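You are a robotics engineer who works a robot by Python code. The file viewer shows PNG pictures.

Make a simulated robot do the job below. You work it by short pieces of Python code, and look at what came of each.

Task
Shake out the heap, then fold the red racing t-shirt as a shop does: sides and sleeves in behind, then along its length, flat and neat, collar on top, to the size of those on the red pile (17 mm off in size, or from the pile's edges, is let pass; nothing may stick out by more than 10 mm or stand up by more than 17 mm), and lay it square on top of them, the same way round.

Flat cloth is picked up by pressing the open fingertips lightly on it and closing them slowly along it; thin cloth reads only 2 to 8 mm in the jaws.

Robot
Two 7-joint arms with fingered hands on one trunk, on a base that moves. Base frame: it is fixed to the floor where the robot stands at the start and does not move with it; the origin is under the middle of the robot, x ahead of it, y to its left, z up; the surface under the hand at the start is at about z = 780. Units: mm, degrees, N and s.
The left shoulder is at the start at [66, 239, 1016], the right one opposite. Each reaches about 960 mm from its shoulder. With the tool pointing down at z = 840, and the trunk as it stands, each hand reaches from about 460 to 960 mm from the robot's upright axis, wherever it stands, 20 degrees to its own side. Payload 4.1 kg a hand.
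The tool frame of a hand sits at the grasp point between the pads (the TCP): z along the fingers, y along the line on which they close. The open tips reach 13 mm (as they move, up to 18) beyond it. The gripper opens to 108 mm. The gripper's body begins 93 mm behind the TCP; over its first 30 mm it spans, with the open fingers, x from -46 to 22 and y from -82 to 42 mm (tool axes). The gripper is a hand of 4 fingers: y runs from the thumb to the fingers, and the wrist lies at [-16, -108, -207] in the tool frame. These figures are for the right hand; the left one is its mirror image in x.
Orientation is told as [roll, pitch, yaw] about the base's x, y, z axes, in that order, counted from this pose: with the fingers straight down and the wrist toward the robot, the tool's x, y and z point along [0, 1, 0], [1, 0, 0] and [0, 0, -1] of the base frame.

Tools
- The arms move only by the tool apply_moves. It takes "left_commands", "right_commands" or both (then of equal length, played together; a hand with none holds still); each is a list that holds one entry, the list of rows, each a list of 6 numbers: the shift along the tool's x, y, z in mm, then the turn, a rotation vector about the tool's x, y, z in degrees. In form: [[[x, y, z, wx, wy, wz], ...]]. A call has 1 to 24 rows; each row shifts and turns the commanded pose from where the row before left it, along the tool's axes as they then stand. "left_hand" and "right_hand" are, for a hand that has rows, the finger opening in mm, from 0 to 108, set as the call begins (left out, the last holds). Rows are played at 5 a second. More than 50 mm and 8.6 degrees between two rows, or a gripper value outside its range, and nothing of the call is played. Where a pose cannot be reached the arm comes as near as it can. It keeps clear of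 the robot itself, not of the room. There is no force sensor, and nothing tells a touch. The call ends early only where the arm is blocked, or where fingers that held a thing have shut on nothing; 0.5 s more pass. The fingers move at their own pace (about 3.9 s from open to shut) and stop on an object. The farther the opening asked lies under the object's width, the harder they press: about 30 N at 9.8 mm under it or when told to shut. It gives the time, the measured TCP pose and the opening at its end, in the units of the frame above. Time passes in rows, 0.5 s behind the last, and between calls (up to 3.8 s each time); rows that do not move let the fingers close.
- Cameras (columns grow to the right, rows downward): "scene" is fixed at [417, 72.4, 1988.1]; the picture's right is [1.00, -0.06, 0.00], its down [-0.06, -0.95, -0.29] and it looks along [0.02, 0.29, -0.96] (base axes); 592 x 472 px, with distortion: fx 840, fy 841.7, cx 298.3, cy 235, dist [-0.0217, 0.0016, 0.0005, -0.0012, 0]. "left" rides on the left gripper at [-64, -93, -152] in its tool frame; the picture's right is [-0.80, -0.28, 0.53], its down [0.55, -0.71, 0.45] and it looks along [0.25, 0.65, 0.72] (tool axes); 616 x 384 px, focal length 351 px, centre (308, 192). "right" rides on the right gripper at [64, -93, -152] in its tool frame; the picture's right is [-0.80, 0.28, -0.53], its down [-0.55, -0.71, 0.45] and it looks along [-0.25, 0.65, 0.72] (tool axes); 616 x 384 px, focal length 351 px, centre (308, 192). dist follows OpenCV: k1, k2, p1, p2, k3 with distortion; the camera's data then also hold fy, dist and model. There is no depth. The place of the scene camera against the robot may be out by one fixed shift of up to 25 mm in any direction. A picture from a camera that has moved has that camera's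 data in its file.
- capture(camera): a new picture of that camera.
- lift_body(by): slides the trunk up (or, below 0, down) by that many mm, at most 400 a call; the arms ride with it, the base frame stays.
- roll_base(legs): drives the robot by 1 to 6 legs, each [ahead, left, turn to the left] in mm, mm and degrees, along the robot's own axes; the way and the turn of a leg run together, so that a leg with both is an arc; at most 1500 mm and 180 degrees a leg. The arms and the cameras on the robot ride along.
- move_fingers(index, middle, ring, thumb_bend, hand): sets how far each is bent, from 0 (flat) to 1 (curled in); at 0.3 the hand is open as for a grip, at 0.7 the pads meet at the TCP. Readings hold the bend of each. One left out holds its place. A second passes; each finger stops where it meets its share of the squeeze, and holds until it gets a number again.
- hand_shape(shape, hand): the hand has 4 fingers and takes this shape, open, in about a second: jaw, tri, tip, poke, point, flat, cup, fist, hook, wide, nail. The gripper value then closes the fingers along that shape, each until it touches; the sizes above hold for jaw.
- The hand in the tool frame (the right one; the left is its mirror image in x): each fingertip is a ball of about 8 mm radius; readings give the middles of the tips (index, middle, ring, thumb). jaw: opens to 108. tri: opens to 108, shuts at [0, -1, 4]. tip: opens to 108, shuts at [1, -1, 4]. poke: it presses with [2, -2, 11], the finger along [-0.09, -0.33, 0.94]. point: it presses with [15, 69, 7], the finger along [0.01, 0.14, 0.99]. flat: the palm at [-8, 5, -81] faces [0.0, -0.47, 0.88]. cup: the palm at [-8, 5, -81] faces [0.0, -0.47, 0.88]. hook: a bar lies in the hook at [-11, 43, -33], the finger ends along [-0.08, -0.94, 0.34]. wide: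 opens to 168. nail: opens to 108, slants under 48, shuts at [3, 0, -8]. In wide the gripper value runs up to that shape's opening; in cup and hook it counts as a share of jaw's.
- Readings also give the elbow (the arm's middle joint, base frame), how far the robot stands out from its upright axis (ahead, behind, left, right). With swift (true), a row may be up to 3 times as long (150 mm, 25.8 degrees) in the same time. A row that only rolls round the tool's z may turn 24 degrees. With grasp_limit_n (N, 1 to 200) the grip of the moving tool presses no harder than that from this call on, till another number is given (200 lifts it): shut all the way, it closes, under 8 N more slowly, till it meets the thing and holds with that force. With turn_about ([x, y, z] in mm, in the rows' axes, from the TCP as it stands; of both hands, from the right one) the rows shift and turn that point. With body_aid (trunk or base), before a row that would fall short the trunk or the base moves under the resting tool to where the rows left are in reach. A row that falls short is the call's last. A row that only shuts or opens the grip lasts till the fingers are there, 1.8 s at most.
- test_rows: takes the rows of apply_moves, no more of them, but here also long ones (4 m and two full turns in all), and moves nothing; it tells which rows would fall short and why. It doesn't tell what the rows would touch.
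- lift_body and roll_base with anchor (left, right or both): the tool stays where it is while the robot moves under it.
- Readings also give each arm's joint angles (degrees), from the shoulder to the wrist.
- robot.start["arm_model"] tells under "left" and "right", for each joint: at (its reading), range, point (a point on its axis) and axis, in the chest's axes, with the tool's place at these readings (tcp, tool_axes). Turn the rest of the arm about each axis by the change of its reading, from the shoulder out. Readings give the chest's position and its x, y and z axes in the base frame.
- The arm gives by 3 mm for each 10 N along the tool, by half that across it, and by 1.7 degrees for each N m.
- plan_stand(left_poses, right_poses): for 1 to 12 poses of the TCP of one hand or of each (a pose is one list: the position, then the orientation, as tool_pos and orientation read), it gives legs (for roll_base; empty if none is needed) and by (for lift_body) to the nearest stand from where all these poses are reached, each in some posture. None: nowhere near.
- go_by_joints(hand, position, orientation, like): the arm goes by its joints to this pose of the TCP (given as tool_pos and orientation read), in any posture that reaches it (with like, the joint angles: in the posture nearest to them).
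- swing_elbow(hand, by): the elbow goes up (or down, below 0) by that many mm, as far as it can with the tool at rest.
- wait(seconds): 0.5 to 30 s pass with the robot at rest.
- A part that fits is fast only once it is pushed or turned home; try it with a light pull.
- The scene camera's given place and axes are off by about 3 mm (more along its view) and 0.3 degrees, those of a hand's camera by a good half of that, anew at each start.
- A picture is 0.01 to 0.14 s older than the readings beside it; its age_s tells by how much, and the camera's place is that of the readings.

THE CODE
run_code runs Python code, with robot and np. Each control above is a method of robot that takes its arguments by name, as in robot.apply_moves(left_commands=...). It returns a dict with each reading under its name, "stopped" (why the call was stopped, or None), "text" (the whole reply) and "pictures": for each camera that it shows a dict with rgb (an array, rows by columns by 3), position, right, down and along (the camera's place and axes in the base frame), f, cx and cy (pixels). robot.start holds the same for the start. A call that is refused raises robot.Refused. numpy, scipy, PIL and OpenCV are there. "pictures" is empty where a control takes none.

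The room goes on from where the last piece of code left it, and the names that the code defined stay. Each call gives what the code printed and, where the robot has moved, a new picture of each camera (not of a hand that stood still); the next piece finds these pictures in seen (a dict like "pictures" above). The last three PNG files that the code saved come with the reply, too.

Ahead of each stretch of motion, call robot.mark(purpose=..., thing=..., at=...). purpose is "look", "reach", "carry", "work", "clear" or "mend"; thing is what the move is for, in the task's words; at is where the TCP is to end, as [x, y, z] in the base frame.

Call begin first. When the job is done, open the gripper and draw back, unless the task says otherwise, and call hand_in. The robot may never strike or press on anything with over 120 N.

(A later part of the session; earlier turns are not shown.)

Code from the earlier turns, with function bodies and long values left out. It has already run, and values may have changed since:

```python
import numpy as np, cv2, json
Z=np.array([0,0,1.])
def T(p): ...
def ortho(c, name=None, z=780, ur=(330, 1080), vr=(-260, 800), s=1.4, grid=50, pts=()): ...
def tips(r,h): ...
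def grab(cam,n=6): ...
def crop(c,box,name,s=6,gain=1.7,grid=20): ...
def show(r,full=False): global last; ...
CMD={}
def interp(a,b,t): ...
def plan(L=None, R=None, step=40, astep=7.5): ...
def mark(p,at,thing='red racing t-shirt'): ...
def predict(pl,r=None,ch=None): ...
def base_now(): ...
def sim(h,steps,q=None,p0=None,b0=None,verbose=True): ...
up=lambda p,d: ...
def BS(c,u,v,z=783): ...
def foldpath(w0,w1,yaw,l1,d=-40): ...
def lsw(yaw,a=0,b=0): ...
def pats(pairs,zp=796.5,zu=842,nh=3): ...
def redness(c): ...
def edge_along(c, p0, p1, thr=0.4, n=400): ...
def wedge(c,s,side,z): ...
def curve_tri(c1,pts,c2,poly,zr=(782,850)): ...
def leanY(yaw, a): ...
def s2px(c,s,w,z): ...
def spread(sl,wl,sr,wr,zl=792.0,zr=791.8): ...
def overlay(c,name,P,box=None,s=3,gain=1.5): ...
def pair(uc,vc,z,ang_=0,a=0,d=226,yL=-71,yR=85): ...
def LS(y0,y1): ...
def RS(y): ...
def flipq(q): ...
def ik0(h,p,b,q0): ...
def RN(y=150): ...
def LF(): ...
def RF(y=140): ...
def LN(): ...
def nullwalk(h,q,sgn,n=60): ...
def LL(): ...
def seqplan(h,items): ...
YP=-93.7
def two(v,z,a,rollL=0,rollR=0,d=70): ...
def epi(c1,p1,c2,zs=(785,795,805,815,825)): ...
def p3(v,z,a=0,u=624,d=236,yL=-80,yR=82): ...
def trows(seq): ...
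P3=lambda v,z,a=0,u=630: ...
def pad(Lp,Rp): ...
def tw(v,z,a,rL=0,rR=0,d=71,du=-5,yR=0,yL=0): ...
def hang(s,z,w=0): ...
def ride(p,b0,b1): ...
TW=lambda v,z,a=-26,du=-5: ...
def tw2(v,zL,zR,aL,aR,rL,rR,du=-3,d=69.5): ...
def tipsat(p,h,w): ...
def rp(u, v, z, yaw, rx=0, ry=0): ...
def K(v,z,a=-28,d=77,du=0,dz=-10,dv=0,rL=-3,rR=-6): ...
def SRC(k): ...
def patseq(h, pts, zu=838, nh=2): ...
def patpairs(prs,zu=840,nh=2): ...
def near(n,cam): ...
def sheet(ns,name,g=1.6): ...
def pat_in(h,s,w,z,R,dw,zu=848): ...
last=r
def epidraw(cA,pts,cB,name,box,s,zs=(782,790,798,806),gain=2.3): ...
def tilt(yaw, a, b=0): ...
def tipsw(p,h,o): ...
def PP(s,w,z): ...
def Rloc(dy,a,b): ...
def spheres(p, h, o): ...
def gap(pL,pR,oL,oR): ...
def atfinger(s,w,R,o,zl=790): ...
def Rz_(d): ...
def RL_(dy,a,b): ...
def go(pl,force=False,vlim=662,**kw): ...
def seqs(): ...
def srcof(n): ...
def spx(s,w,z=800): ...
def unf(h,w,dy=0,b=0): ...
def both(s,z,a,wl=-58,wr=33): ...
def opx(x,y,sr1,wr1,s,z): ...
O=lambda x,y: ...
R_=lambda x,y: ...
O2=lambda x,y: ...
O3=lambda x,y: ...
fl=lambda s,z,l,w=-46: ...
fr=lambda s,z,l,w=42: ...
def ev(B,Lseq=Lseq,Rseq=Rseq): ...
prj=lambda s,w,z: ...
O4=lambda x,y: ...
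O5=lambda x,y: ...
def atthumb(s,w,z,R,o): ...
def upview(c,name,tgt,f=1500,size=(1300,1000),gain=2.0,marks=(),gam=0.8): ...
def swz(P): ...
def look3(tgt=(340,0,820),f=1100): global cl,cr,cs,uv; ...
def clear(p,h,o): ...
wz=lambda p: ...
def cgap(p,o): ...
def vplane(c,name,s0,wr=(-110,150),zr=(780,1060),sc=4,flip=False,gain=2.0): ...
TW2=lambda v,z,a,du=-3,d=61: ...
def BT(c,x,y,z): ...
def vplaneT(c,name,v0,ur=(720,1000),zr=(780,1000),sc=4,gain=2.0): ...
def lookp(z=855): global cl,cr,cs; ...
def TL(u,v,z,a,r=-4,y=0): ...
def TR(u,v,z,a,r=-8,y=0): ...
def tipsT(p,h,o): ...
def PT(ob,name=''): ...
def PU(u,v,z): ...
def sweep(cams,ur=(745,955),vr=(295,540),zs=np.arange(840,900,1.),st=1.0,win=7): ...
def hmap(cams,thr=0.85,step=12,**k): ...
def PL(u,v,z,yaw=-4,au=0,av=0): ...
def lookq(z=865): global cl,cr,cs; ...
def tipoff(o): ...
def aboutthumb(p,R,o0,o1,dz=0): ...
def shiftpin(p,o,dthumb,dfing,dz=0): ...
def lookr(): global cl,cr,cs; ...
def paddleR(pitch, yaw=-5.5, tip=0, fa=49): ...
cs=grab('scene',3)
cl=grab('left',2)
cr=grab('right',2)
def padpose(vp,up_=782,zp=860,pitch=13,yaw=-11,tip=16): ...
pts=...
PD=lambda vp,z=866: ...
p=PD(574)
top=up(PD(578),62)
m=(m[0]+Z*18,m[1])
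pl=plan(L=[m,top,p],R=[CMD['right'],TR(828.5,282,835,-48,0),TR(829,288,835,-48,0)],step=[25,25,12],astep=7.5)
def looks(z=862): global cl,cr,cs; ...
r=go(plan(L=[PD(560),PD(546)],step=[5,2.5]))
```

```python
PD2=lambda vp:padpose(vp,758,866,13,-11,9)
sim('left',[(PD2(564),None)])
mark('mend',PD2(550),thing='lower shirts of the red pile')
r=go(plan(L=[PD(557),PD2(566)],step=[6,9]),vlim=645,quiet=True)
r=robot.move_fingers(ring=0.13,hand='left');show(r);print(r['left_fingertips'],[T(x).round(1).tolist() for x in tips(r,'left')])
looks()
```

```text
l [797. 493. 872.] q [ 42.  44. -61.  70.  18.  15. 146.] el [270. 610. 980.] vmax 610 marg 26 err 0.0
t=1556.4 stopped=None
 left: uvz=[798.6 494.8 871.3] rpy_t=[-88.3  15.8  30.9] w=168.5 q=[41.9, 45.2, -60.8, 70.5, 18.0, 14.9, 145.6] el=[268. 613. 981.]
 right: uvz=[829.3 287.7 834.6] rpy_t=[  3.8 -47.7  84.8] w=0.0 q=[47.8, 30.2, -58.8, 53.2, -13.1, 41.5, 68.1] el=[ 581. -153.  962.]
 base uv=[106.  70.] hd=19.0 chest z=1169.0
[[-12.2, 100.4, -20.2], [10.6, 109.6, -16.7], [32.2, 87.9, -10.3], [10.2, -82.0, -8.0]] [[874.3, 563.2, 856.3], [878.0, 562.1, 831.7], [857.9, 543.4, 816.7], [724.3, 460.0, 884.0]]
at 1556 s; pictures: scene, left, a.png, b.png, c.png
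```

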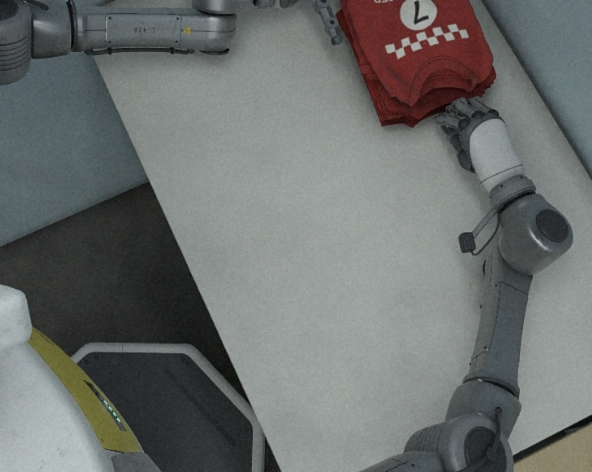

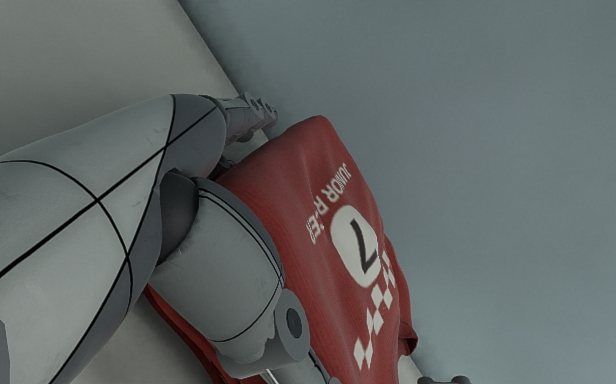

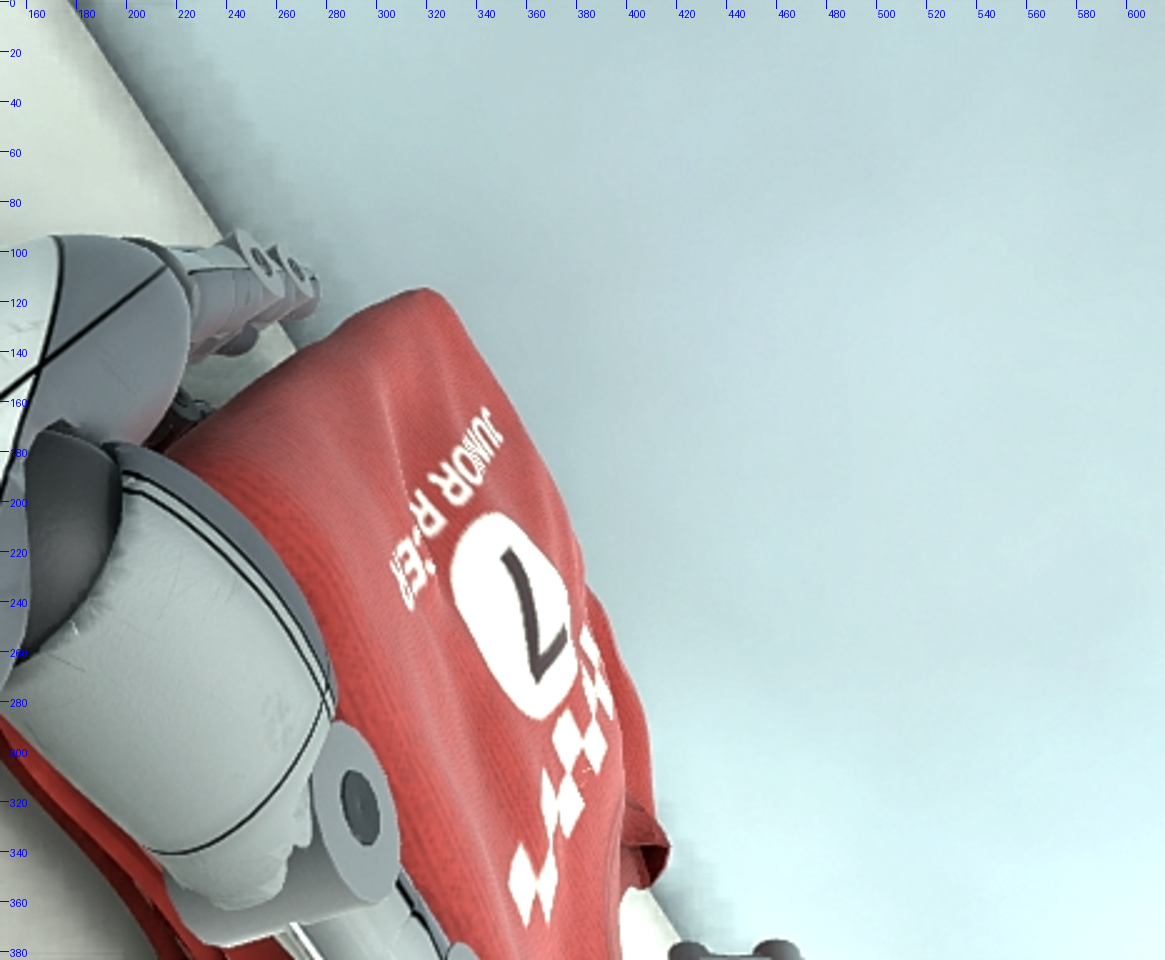

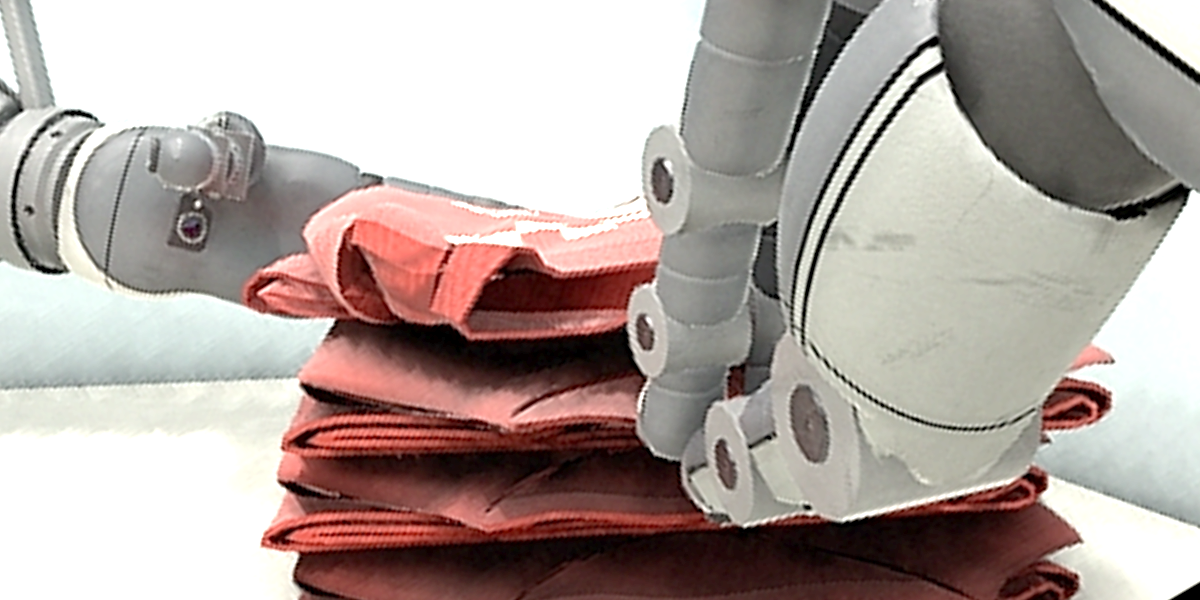

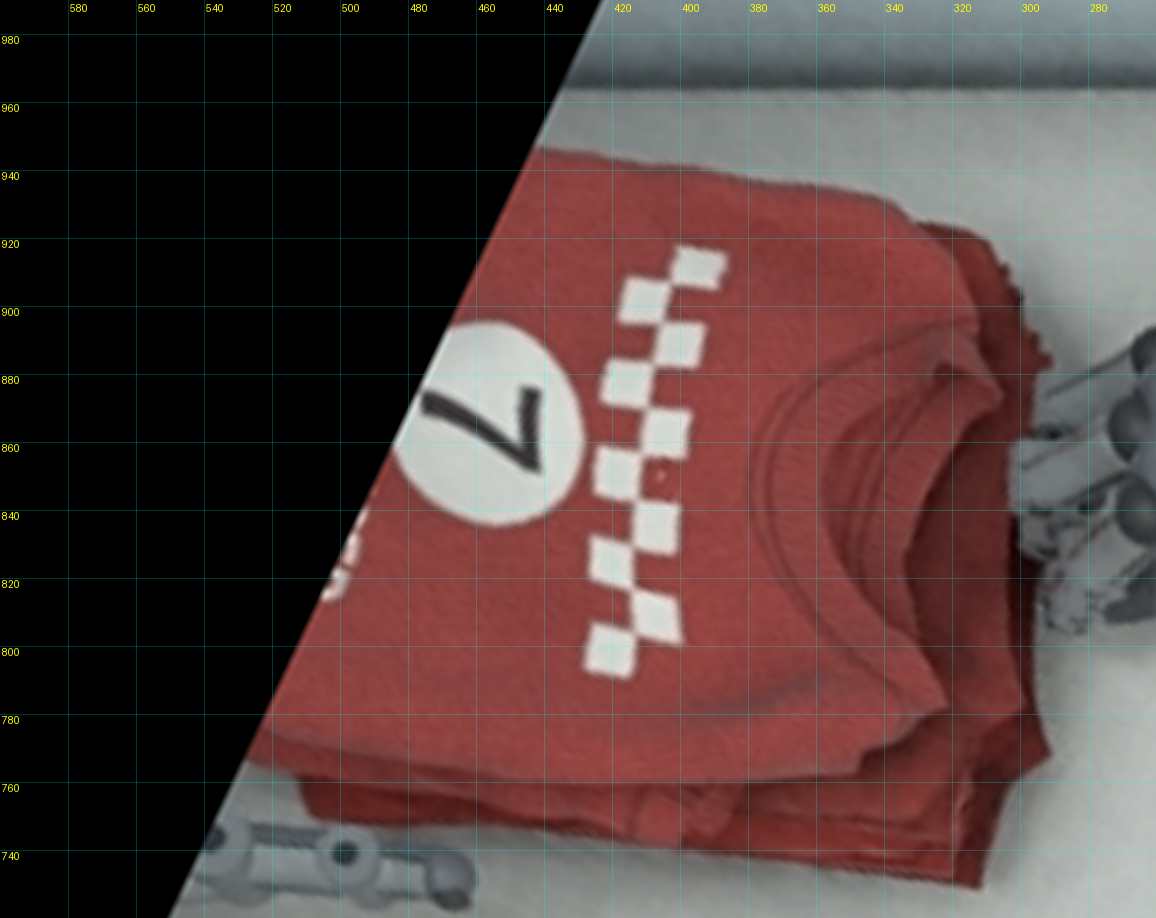

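```python
looks()
show(last)
print(base_now())
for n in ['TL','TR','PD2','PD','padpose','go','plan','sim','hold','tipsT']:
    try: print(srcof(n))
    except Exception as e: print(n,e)
```

```text
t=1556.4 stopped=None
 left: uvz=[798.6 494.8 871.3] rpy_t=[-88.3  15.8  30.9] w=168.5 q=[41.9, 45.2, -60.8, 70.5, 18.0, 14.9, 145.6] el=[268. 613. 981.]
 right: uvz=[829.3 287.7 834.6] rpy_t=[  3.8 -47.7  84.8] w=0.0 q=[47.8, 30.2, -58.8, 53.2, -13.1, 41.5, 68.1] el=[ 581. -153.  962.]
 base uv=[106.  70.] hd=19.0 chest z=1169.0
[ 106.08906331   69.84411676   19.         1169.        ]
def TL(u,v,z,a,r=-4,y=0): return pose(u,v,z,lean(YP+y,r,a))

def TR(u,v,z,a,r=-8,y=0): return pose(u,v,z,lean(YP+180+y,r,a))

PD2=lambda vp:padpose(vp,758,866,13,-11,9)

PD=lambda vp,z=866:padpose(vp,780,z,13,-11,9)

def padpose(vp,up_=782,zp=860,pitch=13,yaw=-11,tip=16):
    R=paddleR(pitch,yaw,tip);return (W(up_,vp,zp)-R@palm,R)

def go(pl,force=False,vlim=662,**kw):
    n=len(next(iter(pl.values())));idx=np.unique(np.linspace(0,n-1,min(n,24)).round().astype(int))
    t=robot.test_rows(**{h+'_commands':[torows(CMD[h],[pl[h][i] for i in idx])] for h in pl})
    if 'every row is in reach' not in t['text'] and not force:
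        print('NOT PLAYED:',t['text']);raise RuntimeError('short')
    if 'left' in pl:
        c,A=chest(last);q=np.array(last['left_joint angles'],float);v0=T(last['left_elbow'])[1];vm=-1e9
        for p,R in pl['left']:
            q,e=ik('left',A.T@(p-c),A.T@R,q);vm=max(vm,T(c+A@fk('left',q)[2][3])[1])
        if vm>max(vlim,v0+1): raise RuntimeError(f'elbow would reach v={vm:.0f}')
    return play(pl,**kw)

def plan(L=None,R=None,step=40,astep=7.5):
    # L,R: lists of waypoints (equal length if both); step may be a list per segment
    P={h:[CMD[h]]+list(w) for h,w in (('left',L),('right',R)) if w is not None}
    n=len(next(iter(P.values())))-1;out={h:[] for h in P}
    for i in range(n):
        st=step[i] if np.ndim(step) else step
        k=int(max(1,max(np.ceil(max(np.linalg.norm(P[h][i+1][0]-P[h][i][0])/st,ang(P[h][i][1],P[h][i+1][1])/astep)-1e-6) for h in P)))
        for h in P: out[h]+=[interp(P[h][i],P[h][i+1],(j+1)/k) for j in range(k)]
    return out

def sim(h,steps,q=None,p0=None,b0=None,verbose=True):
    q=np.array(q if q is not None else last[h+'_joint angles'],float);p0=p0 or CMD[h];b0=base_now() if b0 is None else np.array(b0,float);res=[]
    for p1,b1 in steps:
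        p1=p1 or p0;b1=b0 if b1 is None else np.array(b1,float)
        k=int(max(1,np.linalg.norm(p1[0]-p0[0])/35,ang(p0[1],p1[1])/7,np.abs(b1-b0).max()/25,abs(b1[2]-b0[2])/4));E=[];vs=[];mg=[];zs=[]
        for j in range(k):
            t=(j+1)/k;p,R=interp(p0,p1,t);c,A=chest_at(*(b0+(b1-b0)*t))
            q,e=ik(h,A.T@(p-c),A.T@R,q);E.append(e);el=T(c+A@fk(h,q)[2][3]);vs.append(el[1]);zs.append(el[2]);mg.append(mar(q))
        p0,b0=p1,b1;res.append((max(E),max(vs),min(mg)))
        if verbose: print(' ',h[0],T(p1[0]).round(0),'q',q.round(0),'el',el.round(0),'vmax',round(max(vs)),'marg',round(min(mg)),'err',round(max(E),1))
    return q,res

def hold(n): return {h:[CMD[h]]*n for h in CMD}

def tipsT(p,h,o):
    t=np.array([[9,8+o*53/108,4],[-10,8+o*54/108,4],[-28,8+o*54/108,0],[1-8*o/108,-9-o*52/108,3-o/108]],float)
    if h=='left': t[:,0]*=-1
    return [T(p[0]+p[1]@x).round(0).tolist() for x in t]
at 1556 s; pictures: a.png, b.png, c.png
```

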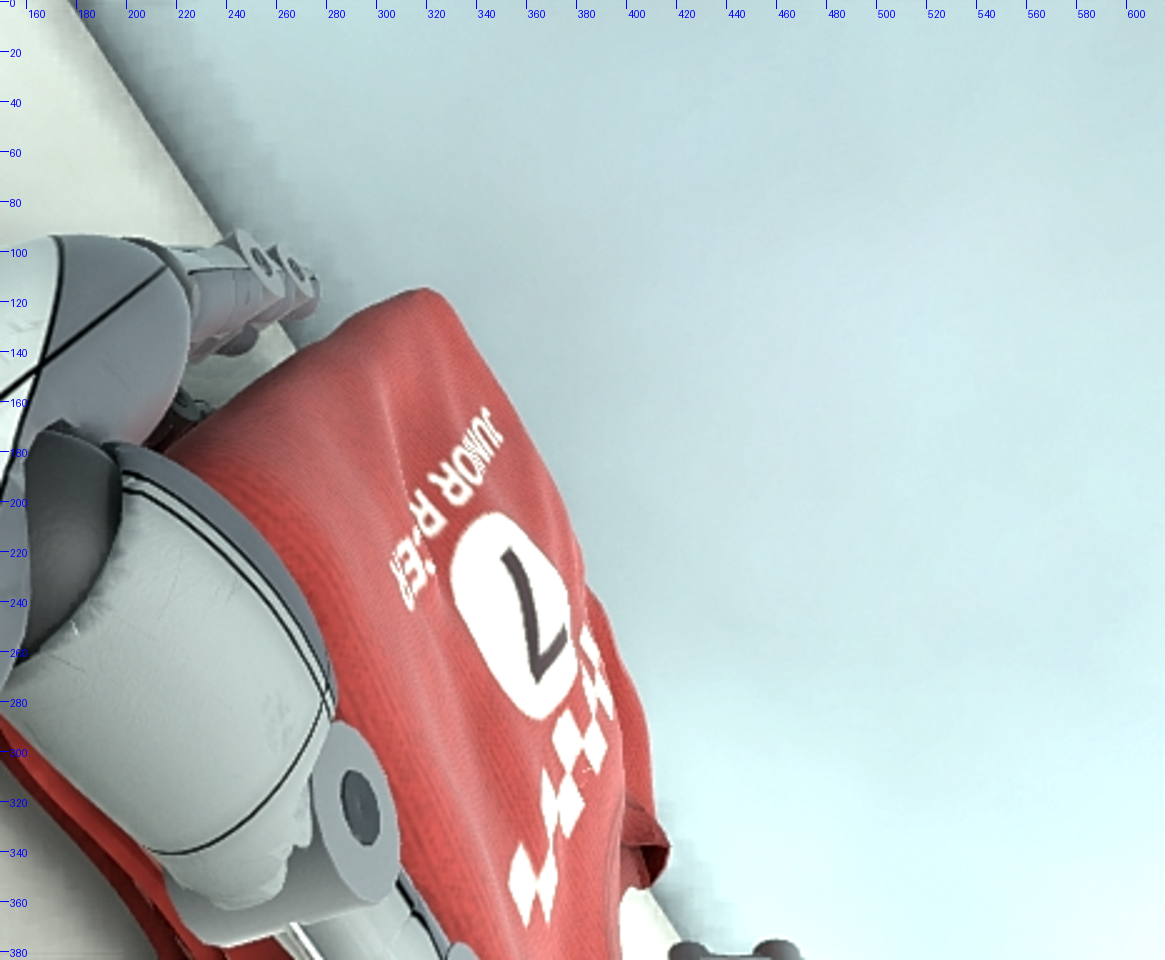

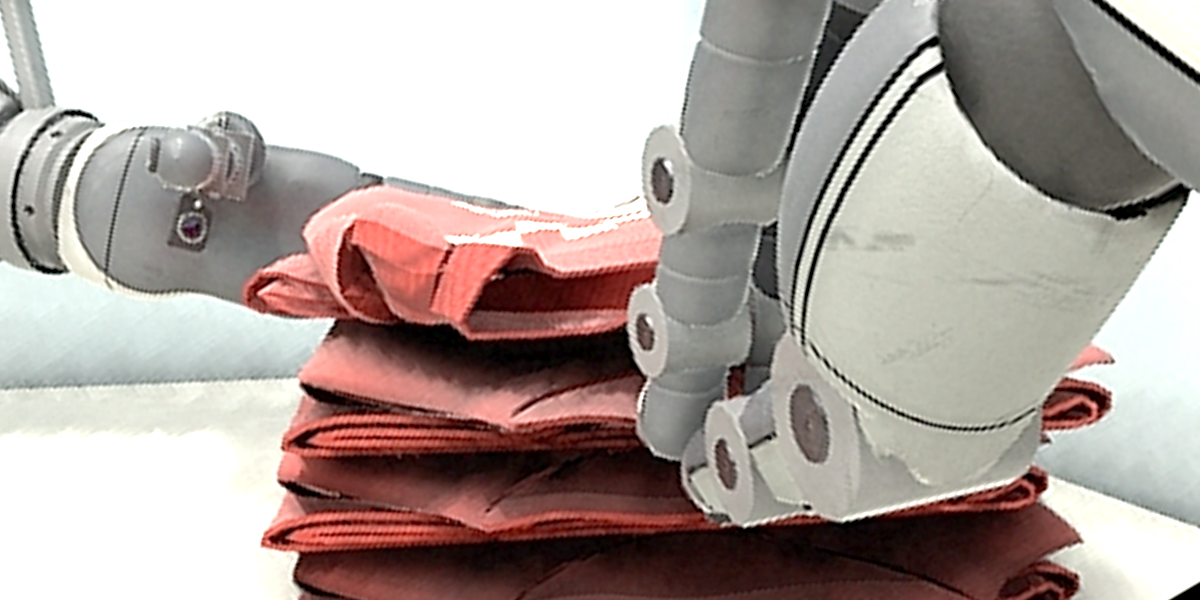

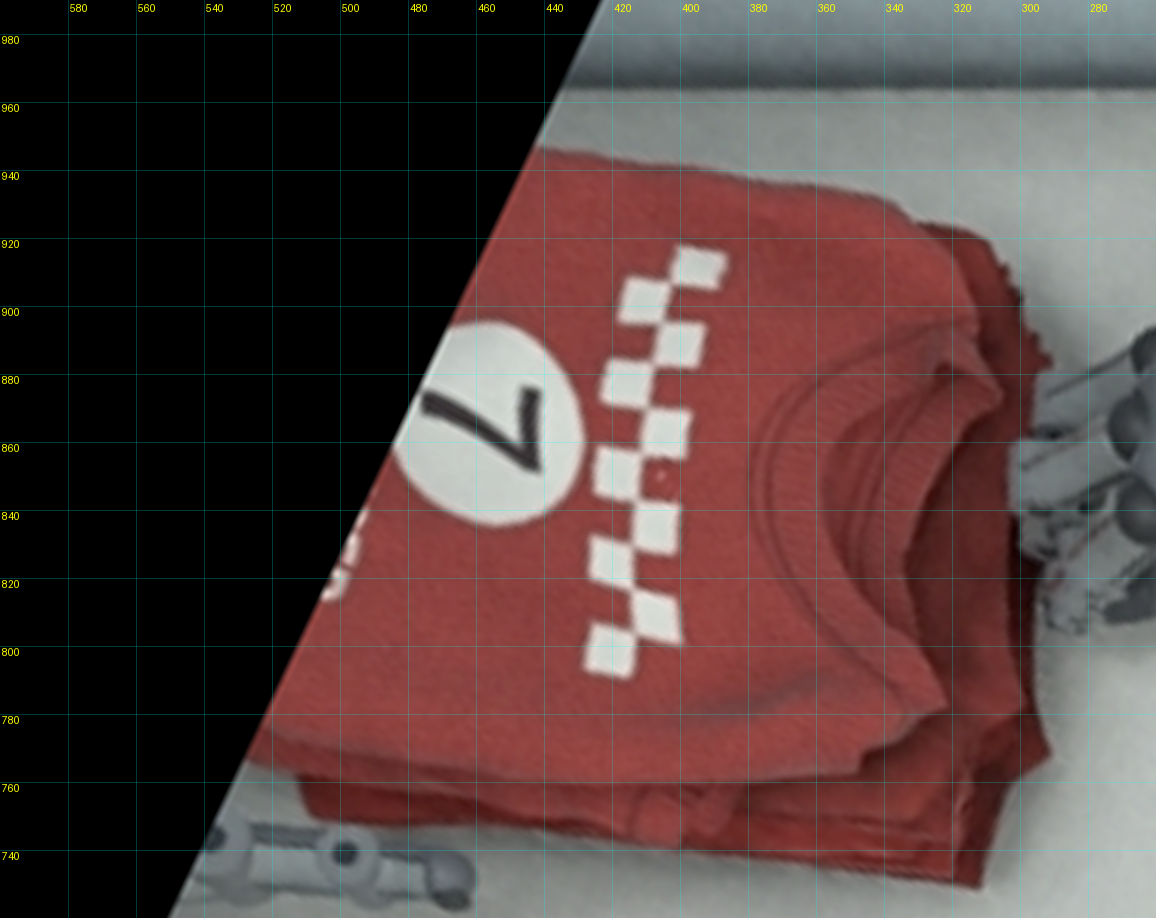

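```python
from PIL import Image
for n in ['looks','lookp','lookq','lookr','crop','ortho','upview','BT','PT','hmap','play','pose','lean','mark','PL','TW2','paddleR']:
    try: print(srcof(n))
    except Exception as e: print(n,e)
Image.fromarray(cl['rgb']).resize((1232,768),Image.LANCZOS).save('a.png')
Image.fromarray(cr['rgb']).resize((1232,768),Image.LANCZOS).save('b.png')
Image.fromarray(cs['rgb']).resize((1184,944),Image.LANCZOS).save('c.png')
```

```text
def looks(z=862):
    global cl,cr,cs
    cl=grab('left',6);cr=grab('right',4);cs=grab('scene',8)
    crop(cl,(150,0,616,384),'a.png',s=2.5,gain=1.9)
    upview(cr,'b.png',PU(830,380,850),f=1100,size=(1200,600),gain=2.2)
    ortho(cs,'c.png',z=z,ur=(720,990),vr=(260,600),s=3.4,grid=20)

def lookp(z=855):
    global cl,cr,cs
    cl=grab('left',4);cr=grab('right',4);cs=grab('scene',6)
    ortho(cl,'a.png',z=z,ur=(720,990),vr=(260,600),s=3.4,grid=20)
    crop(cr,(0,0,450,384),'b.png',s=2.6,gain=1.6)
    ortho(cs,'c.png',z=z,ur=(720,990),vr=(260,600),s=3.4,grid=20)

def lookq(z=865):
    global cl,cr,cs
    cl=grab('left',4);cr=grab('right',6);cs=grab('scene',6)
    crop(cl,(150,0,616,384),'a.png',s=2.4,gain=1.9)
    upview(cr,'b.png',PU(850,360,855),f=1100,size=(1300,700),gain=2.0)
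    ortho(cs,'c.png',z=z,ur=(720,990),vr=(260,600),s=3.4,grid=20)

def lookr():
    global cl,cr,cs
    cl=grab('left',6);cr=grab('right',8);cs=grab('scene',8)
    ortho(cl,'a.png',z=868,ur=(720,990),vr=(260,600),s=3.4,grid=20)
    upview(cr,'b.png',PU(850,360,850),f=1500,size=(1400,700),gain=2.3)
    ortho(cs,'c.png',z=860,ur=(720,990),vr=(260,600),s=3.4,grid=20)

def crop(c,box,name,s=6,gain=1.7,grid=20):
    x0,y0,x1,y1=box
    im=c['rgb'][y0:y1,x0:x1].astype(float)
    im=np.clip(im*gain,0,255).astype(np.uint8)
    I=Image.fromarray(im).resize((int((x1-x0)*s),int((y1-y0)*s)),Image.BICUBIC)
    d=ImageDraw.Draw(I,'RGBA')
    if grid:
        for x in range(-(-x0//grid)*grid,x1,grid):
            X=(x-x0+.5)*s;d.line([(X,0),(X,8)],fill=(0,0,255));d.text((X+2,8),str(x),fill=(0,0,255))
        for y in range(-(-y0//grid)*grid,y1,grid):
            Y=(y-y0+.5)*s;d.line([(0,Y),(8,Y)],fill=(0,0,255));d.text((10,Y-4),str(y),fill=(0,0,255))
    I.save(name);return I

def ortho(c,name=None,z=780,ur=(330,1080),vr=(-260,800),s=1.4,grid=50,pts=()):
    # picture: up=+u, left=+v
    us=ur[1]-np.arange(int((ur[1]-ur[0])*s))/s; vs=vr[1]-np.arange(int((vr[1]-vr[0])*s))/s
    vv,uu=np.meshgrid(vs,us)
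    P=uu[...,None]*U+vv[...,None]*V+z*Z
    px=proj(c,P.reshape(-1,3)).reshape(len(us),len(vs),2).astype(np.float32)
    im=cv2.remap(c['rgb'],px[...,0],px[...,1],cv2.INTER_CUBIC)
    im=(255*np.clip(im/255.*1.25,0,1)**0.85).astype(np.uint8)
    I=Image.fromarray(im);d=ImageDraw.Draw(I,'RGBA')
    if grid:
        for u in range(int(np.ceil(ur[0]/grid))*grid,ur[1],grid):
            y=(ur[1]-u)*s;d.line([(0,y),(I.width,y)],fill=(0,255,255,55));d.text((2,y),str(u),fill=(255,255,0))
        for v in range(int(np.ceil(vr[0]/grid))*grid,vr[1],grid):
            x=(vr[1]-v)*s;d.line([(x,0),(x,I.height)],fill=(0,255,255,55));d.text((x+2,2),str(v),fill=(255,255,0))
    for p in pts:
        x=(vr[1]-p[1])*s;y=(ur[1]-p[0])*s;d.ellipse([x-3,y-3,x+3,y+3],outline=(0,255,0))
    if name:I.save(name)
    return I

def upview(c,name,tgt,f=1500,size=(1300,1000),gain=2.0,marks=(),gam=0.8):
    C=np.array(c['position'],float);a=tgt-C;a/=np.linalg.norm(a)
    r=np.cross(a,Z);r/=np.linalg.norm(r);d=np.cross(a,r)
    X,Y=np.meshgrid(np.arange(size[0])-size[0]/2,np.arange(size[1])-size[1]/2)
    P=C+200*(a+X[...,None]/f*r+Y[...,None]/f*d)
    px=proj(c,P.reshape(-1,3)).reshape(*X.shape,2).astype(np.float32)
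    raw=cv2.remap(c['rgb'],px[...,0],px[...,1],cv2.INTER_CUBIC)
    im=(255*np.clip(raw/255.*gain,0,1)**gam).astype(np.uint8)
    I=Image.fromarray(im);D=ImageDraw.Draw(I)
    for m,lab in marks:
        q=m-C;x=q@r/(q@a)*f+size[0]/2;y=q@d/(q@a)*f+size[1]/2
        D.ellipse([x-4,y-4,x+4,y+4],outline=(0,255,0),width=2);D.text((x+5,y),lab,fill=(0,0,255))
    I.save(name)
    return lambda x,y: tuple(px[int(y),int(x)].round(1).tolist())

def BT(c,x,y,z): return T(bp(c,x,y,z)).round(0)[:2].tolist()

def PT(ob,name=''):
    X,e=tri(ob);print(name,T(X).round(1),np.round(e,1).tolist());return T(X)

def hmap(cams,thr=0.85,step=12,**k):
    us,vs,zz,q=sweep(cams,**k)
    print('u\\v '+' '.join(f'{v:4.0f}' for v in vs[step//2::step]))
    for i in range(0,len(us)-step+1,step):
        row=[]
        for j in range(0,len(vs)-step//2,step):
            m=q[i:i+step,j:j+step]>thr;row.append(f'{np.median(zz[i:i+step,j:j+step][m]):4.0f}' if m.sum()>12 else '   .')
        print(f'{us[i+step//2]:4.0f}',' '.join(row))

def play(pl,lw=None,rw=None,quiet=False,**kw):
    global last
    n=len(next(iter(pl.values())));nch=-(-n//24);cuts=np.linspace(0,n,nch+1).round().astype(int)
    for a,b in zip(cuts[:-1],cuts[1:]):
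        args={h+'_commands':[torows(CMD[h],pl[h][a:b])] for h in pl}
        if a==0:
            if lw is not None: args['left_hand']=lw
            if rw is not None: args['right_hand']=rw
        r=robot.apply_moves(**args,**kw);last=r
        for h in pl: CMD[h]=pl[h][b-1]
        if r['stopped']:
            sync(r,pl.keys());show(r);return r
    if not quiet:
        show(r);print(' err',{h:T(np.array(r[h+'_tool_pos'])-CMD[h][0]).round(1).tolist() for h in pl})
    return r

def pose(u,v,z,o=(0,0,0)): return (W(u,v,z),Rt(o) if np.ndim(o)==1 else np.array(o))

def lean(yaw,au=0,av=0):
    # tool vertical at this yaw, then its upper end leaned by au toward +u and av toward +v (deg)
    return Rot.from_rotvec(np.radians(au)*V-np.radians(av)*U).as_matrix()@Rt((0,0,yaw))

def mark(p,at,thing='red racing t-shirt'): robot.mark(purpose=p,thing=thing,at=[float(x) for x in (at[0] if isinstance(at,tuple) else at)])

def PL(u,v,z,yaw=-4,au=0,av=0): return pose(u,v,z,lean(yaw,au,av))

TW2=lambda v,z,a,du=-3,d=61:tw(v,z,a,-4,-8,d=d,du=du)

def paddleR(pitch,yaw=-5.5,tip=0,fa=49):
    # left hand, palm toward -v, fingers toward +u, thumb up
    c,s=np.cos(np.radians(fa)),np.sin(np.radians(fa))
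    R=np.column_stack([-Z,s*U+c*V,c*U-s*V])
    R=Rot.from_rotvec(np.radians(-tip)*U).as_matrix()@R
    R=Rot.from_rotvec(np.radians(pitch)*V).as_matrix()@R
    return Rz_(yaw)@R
at 1556 s; pictures: a.png, b.png, c.png
```

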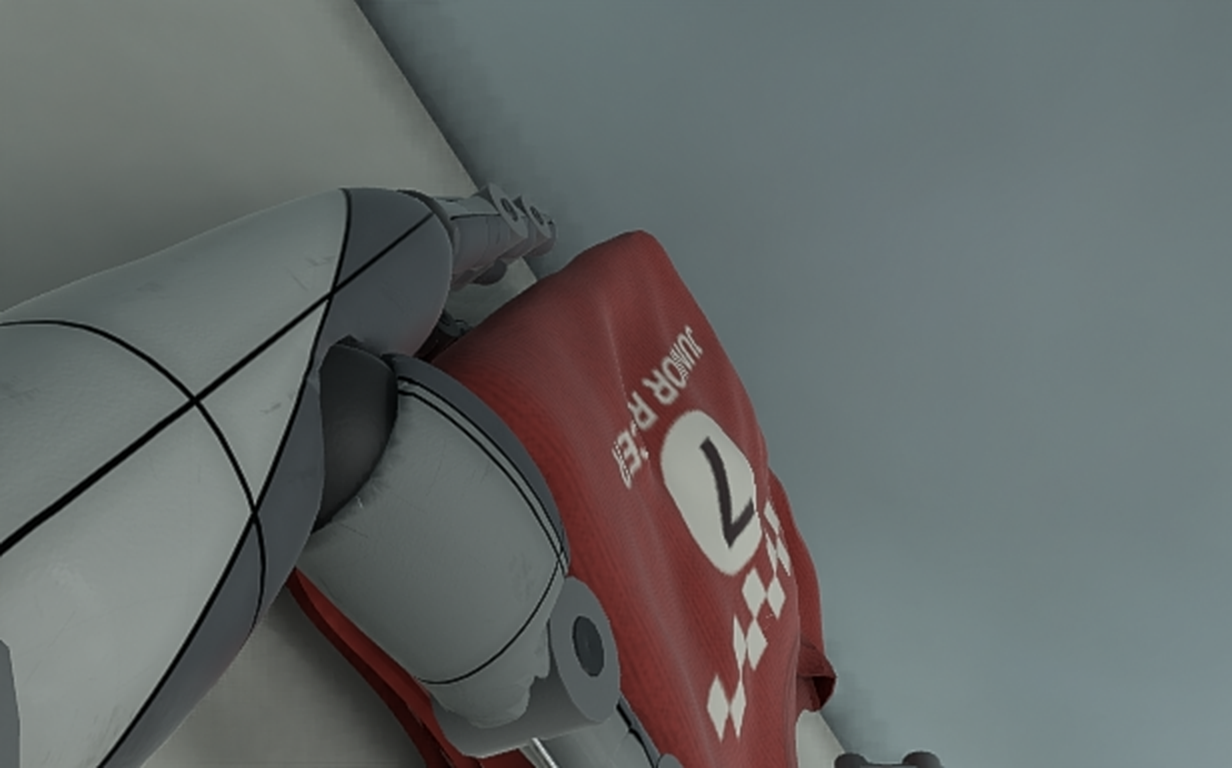

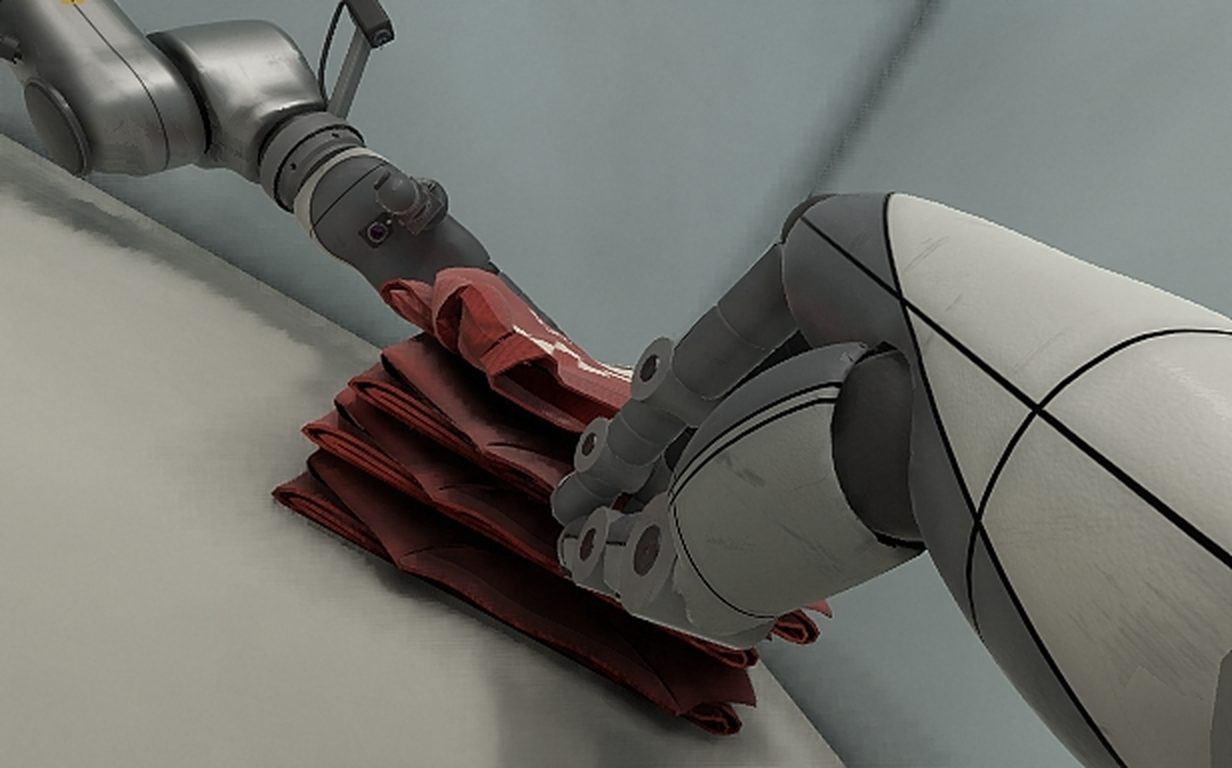

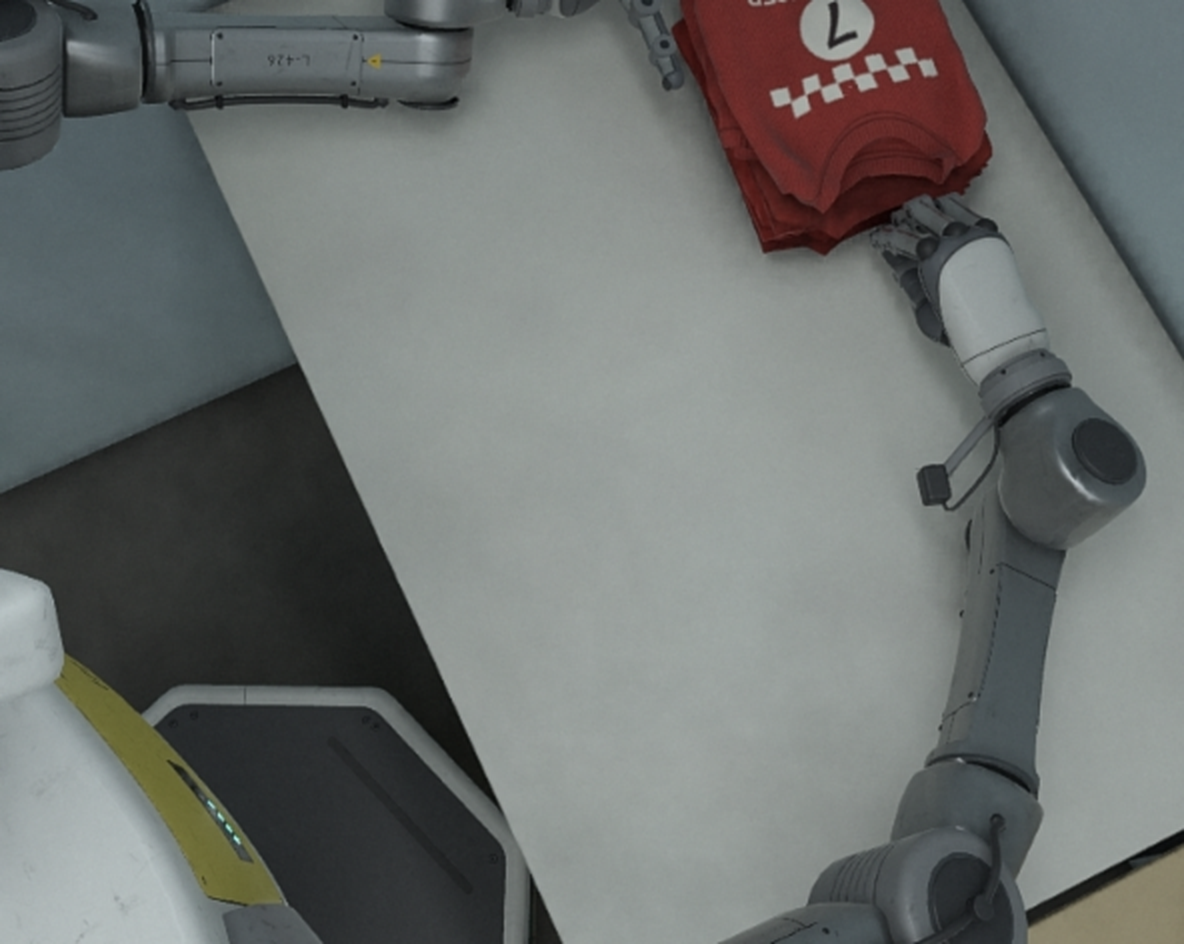

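```python
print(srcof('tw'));print(YP)
cs0=cs;cr0=cr
mark('mend',PD2(553),thing='red pile')
r=go(plan(L=[PD2(553)],step=3.3),vlim=645)
print(tips(last,'left'))
looks()
crop(cs,(330,0,520,150),'a.png',s=6,gain=2.2,grid=10)
```

```text
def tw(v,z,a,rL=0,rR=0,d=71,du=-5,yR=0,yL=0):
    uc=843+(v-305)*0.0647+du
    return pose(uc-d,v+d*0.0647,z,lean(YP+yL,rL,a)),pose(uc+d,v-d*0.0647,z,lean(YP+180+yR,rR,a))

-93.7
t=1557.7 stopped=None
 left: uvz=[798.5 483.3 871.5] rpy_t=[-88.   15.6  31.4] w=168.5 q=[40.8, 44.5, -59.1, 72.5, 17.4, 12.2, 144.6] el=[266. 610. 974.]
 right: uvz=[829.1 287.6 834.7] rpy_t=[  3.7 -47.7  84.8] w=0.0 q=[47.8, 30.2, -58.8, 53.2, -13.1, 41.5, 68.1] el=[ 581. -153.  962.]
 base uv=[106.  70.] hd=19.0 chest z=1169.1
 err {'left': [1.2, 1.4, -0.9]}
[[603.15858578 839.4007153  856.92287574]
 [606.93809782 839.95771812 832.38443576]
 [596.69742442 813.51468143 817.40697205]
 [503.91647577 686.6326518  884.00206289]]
at 1558 s; pictures: scene, left, b.png, c.png, a.png
```

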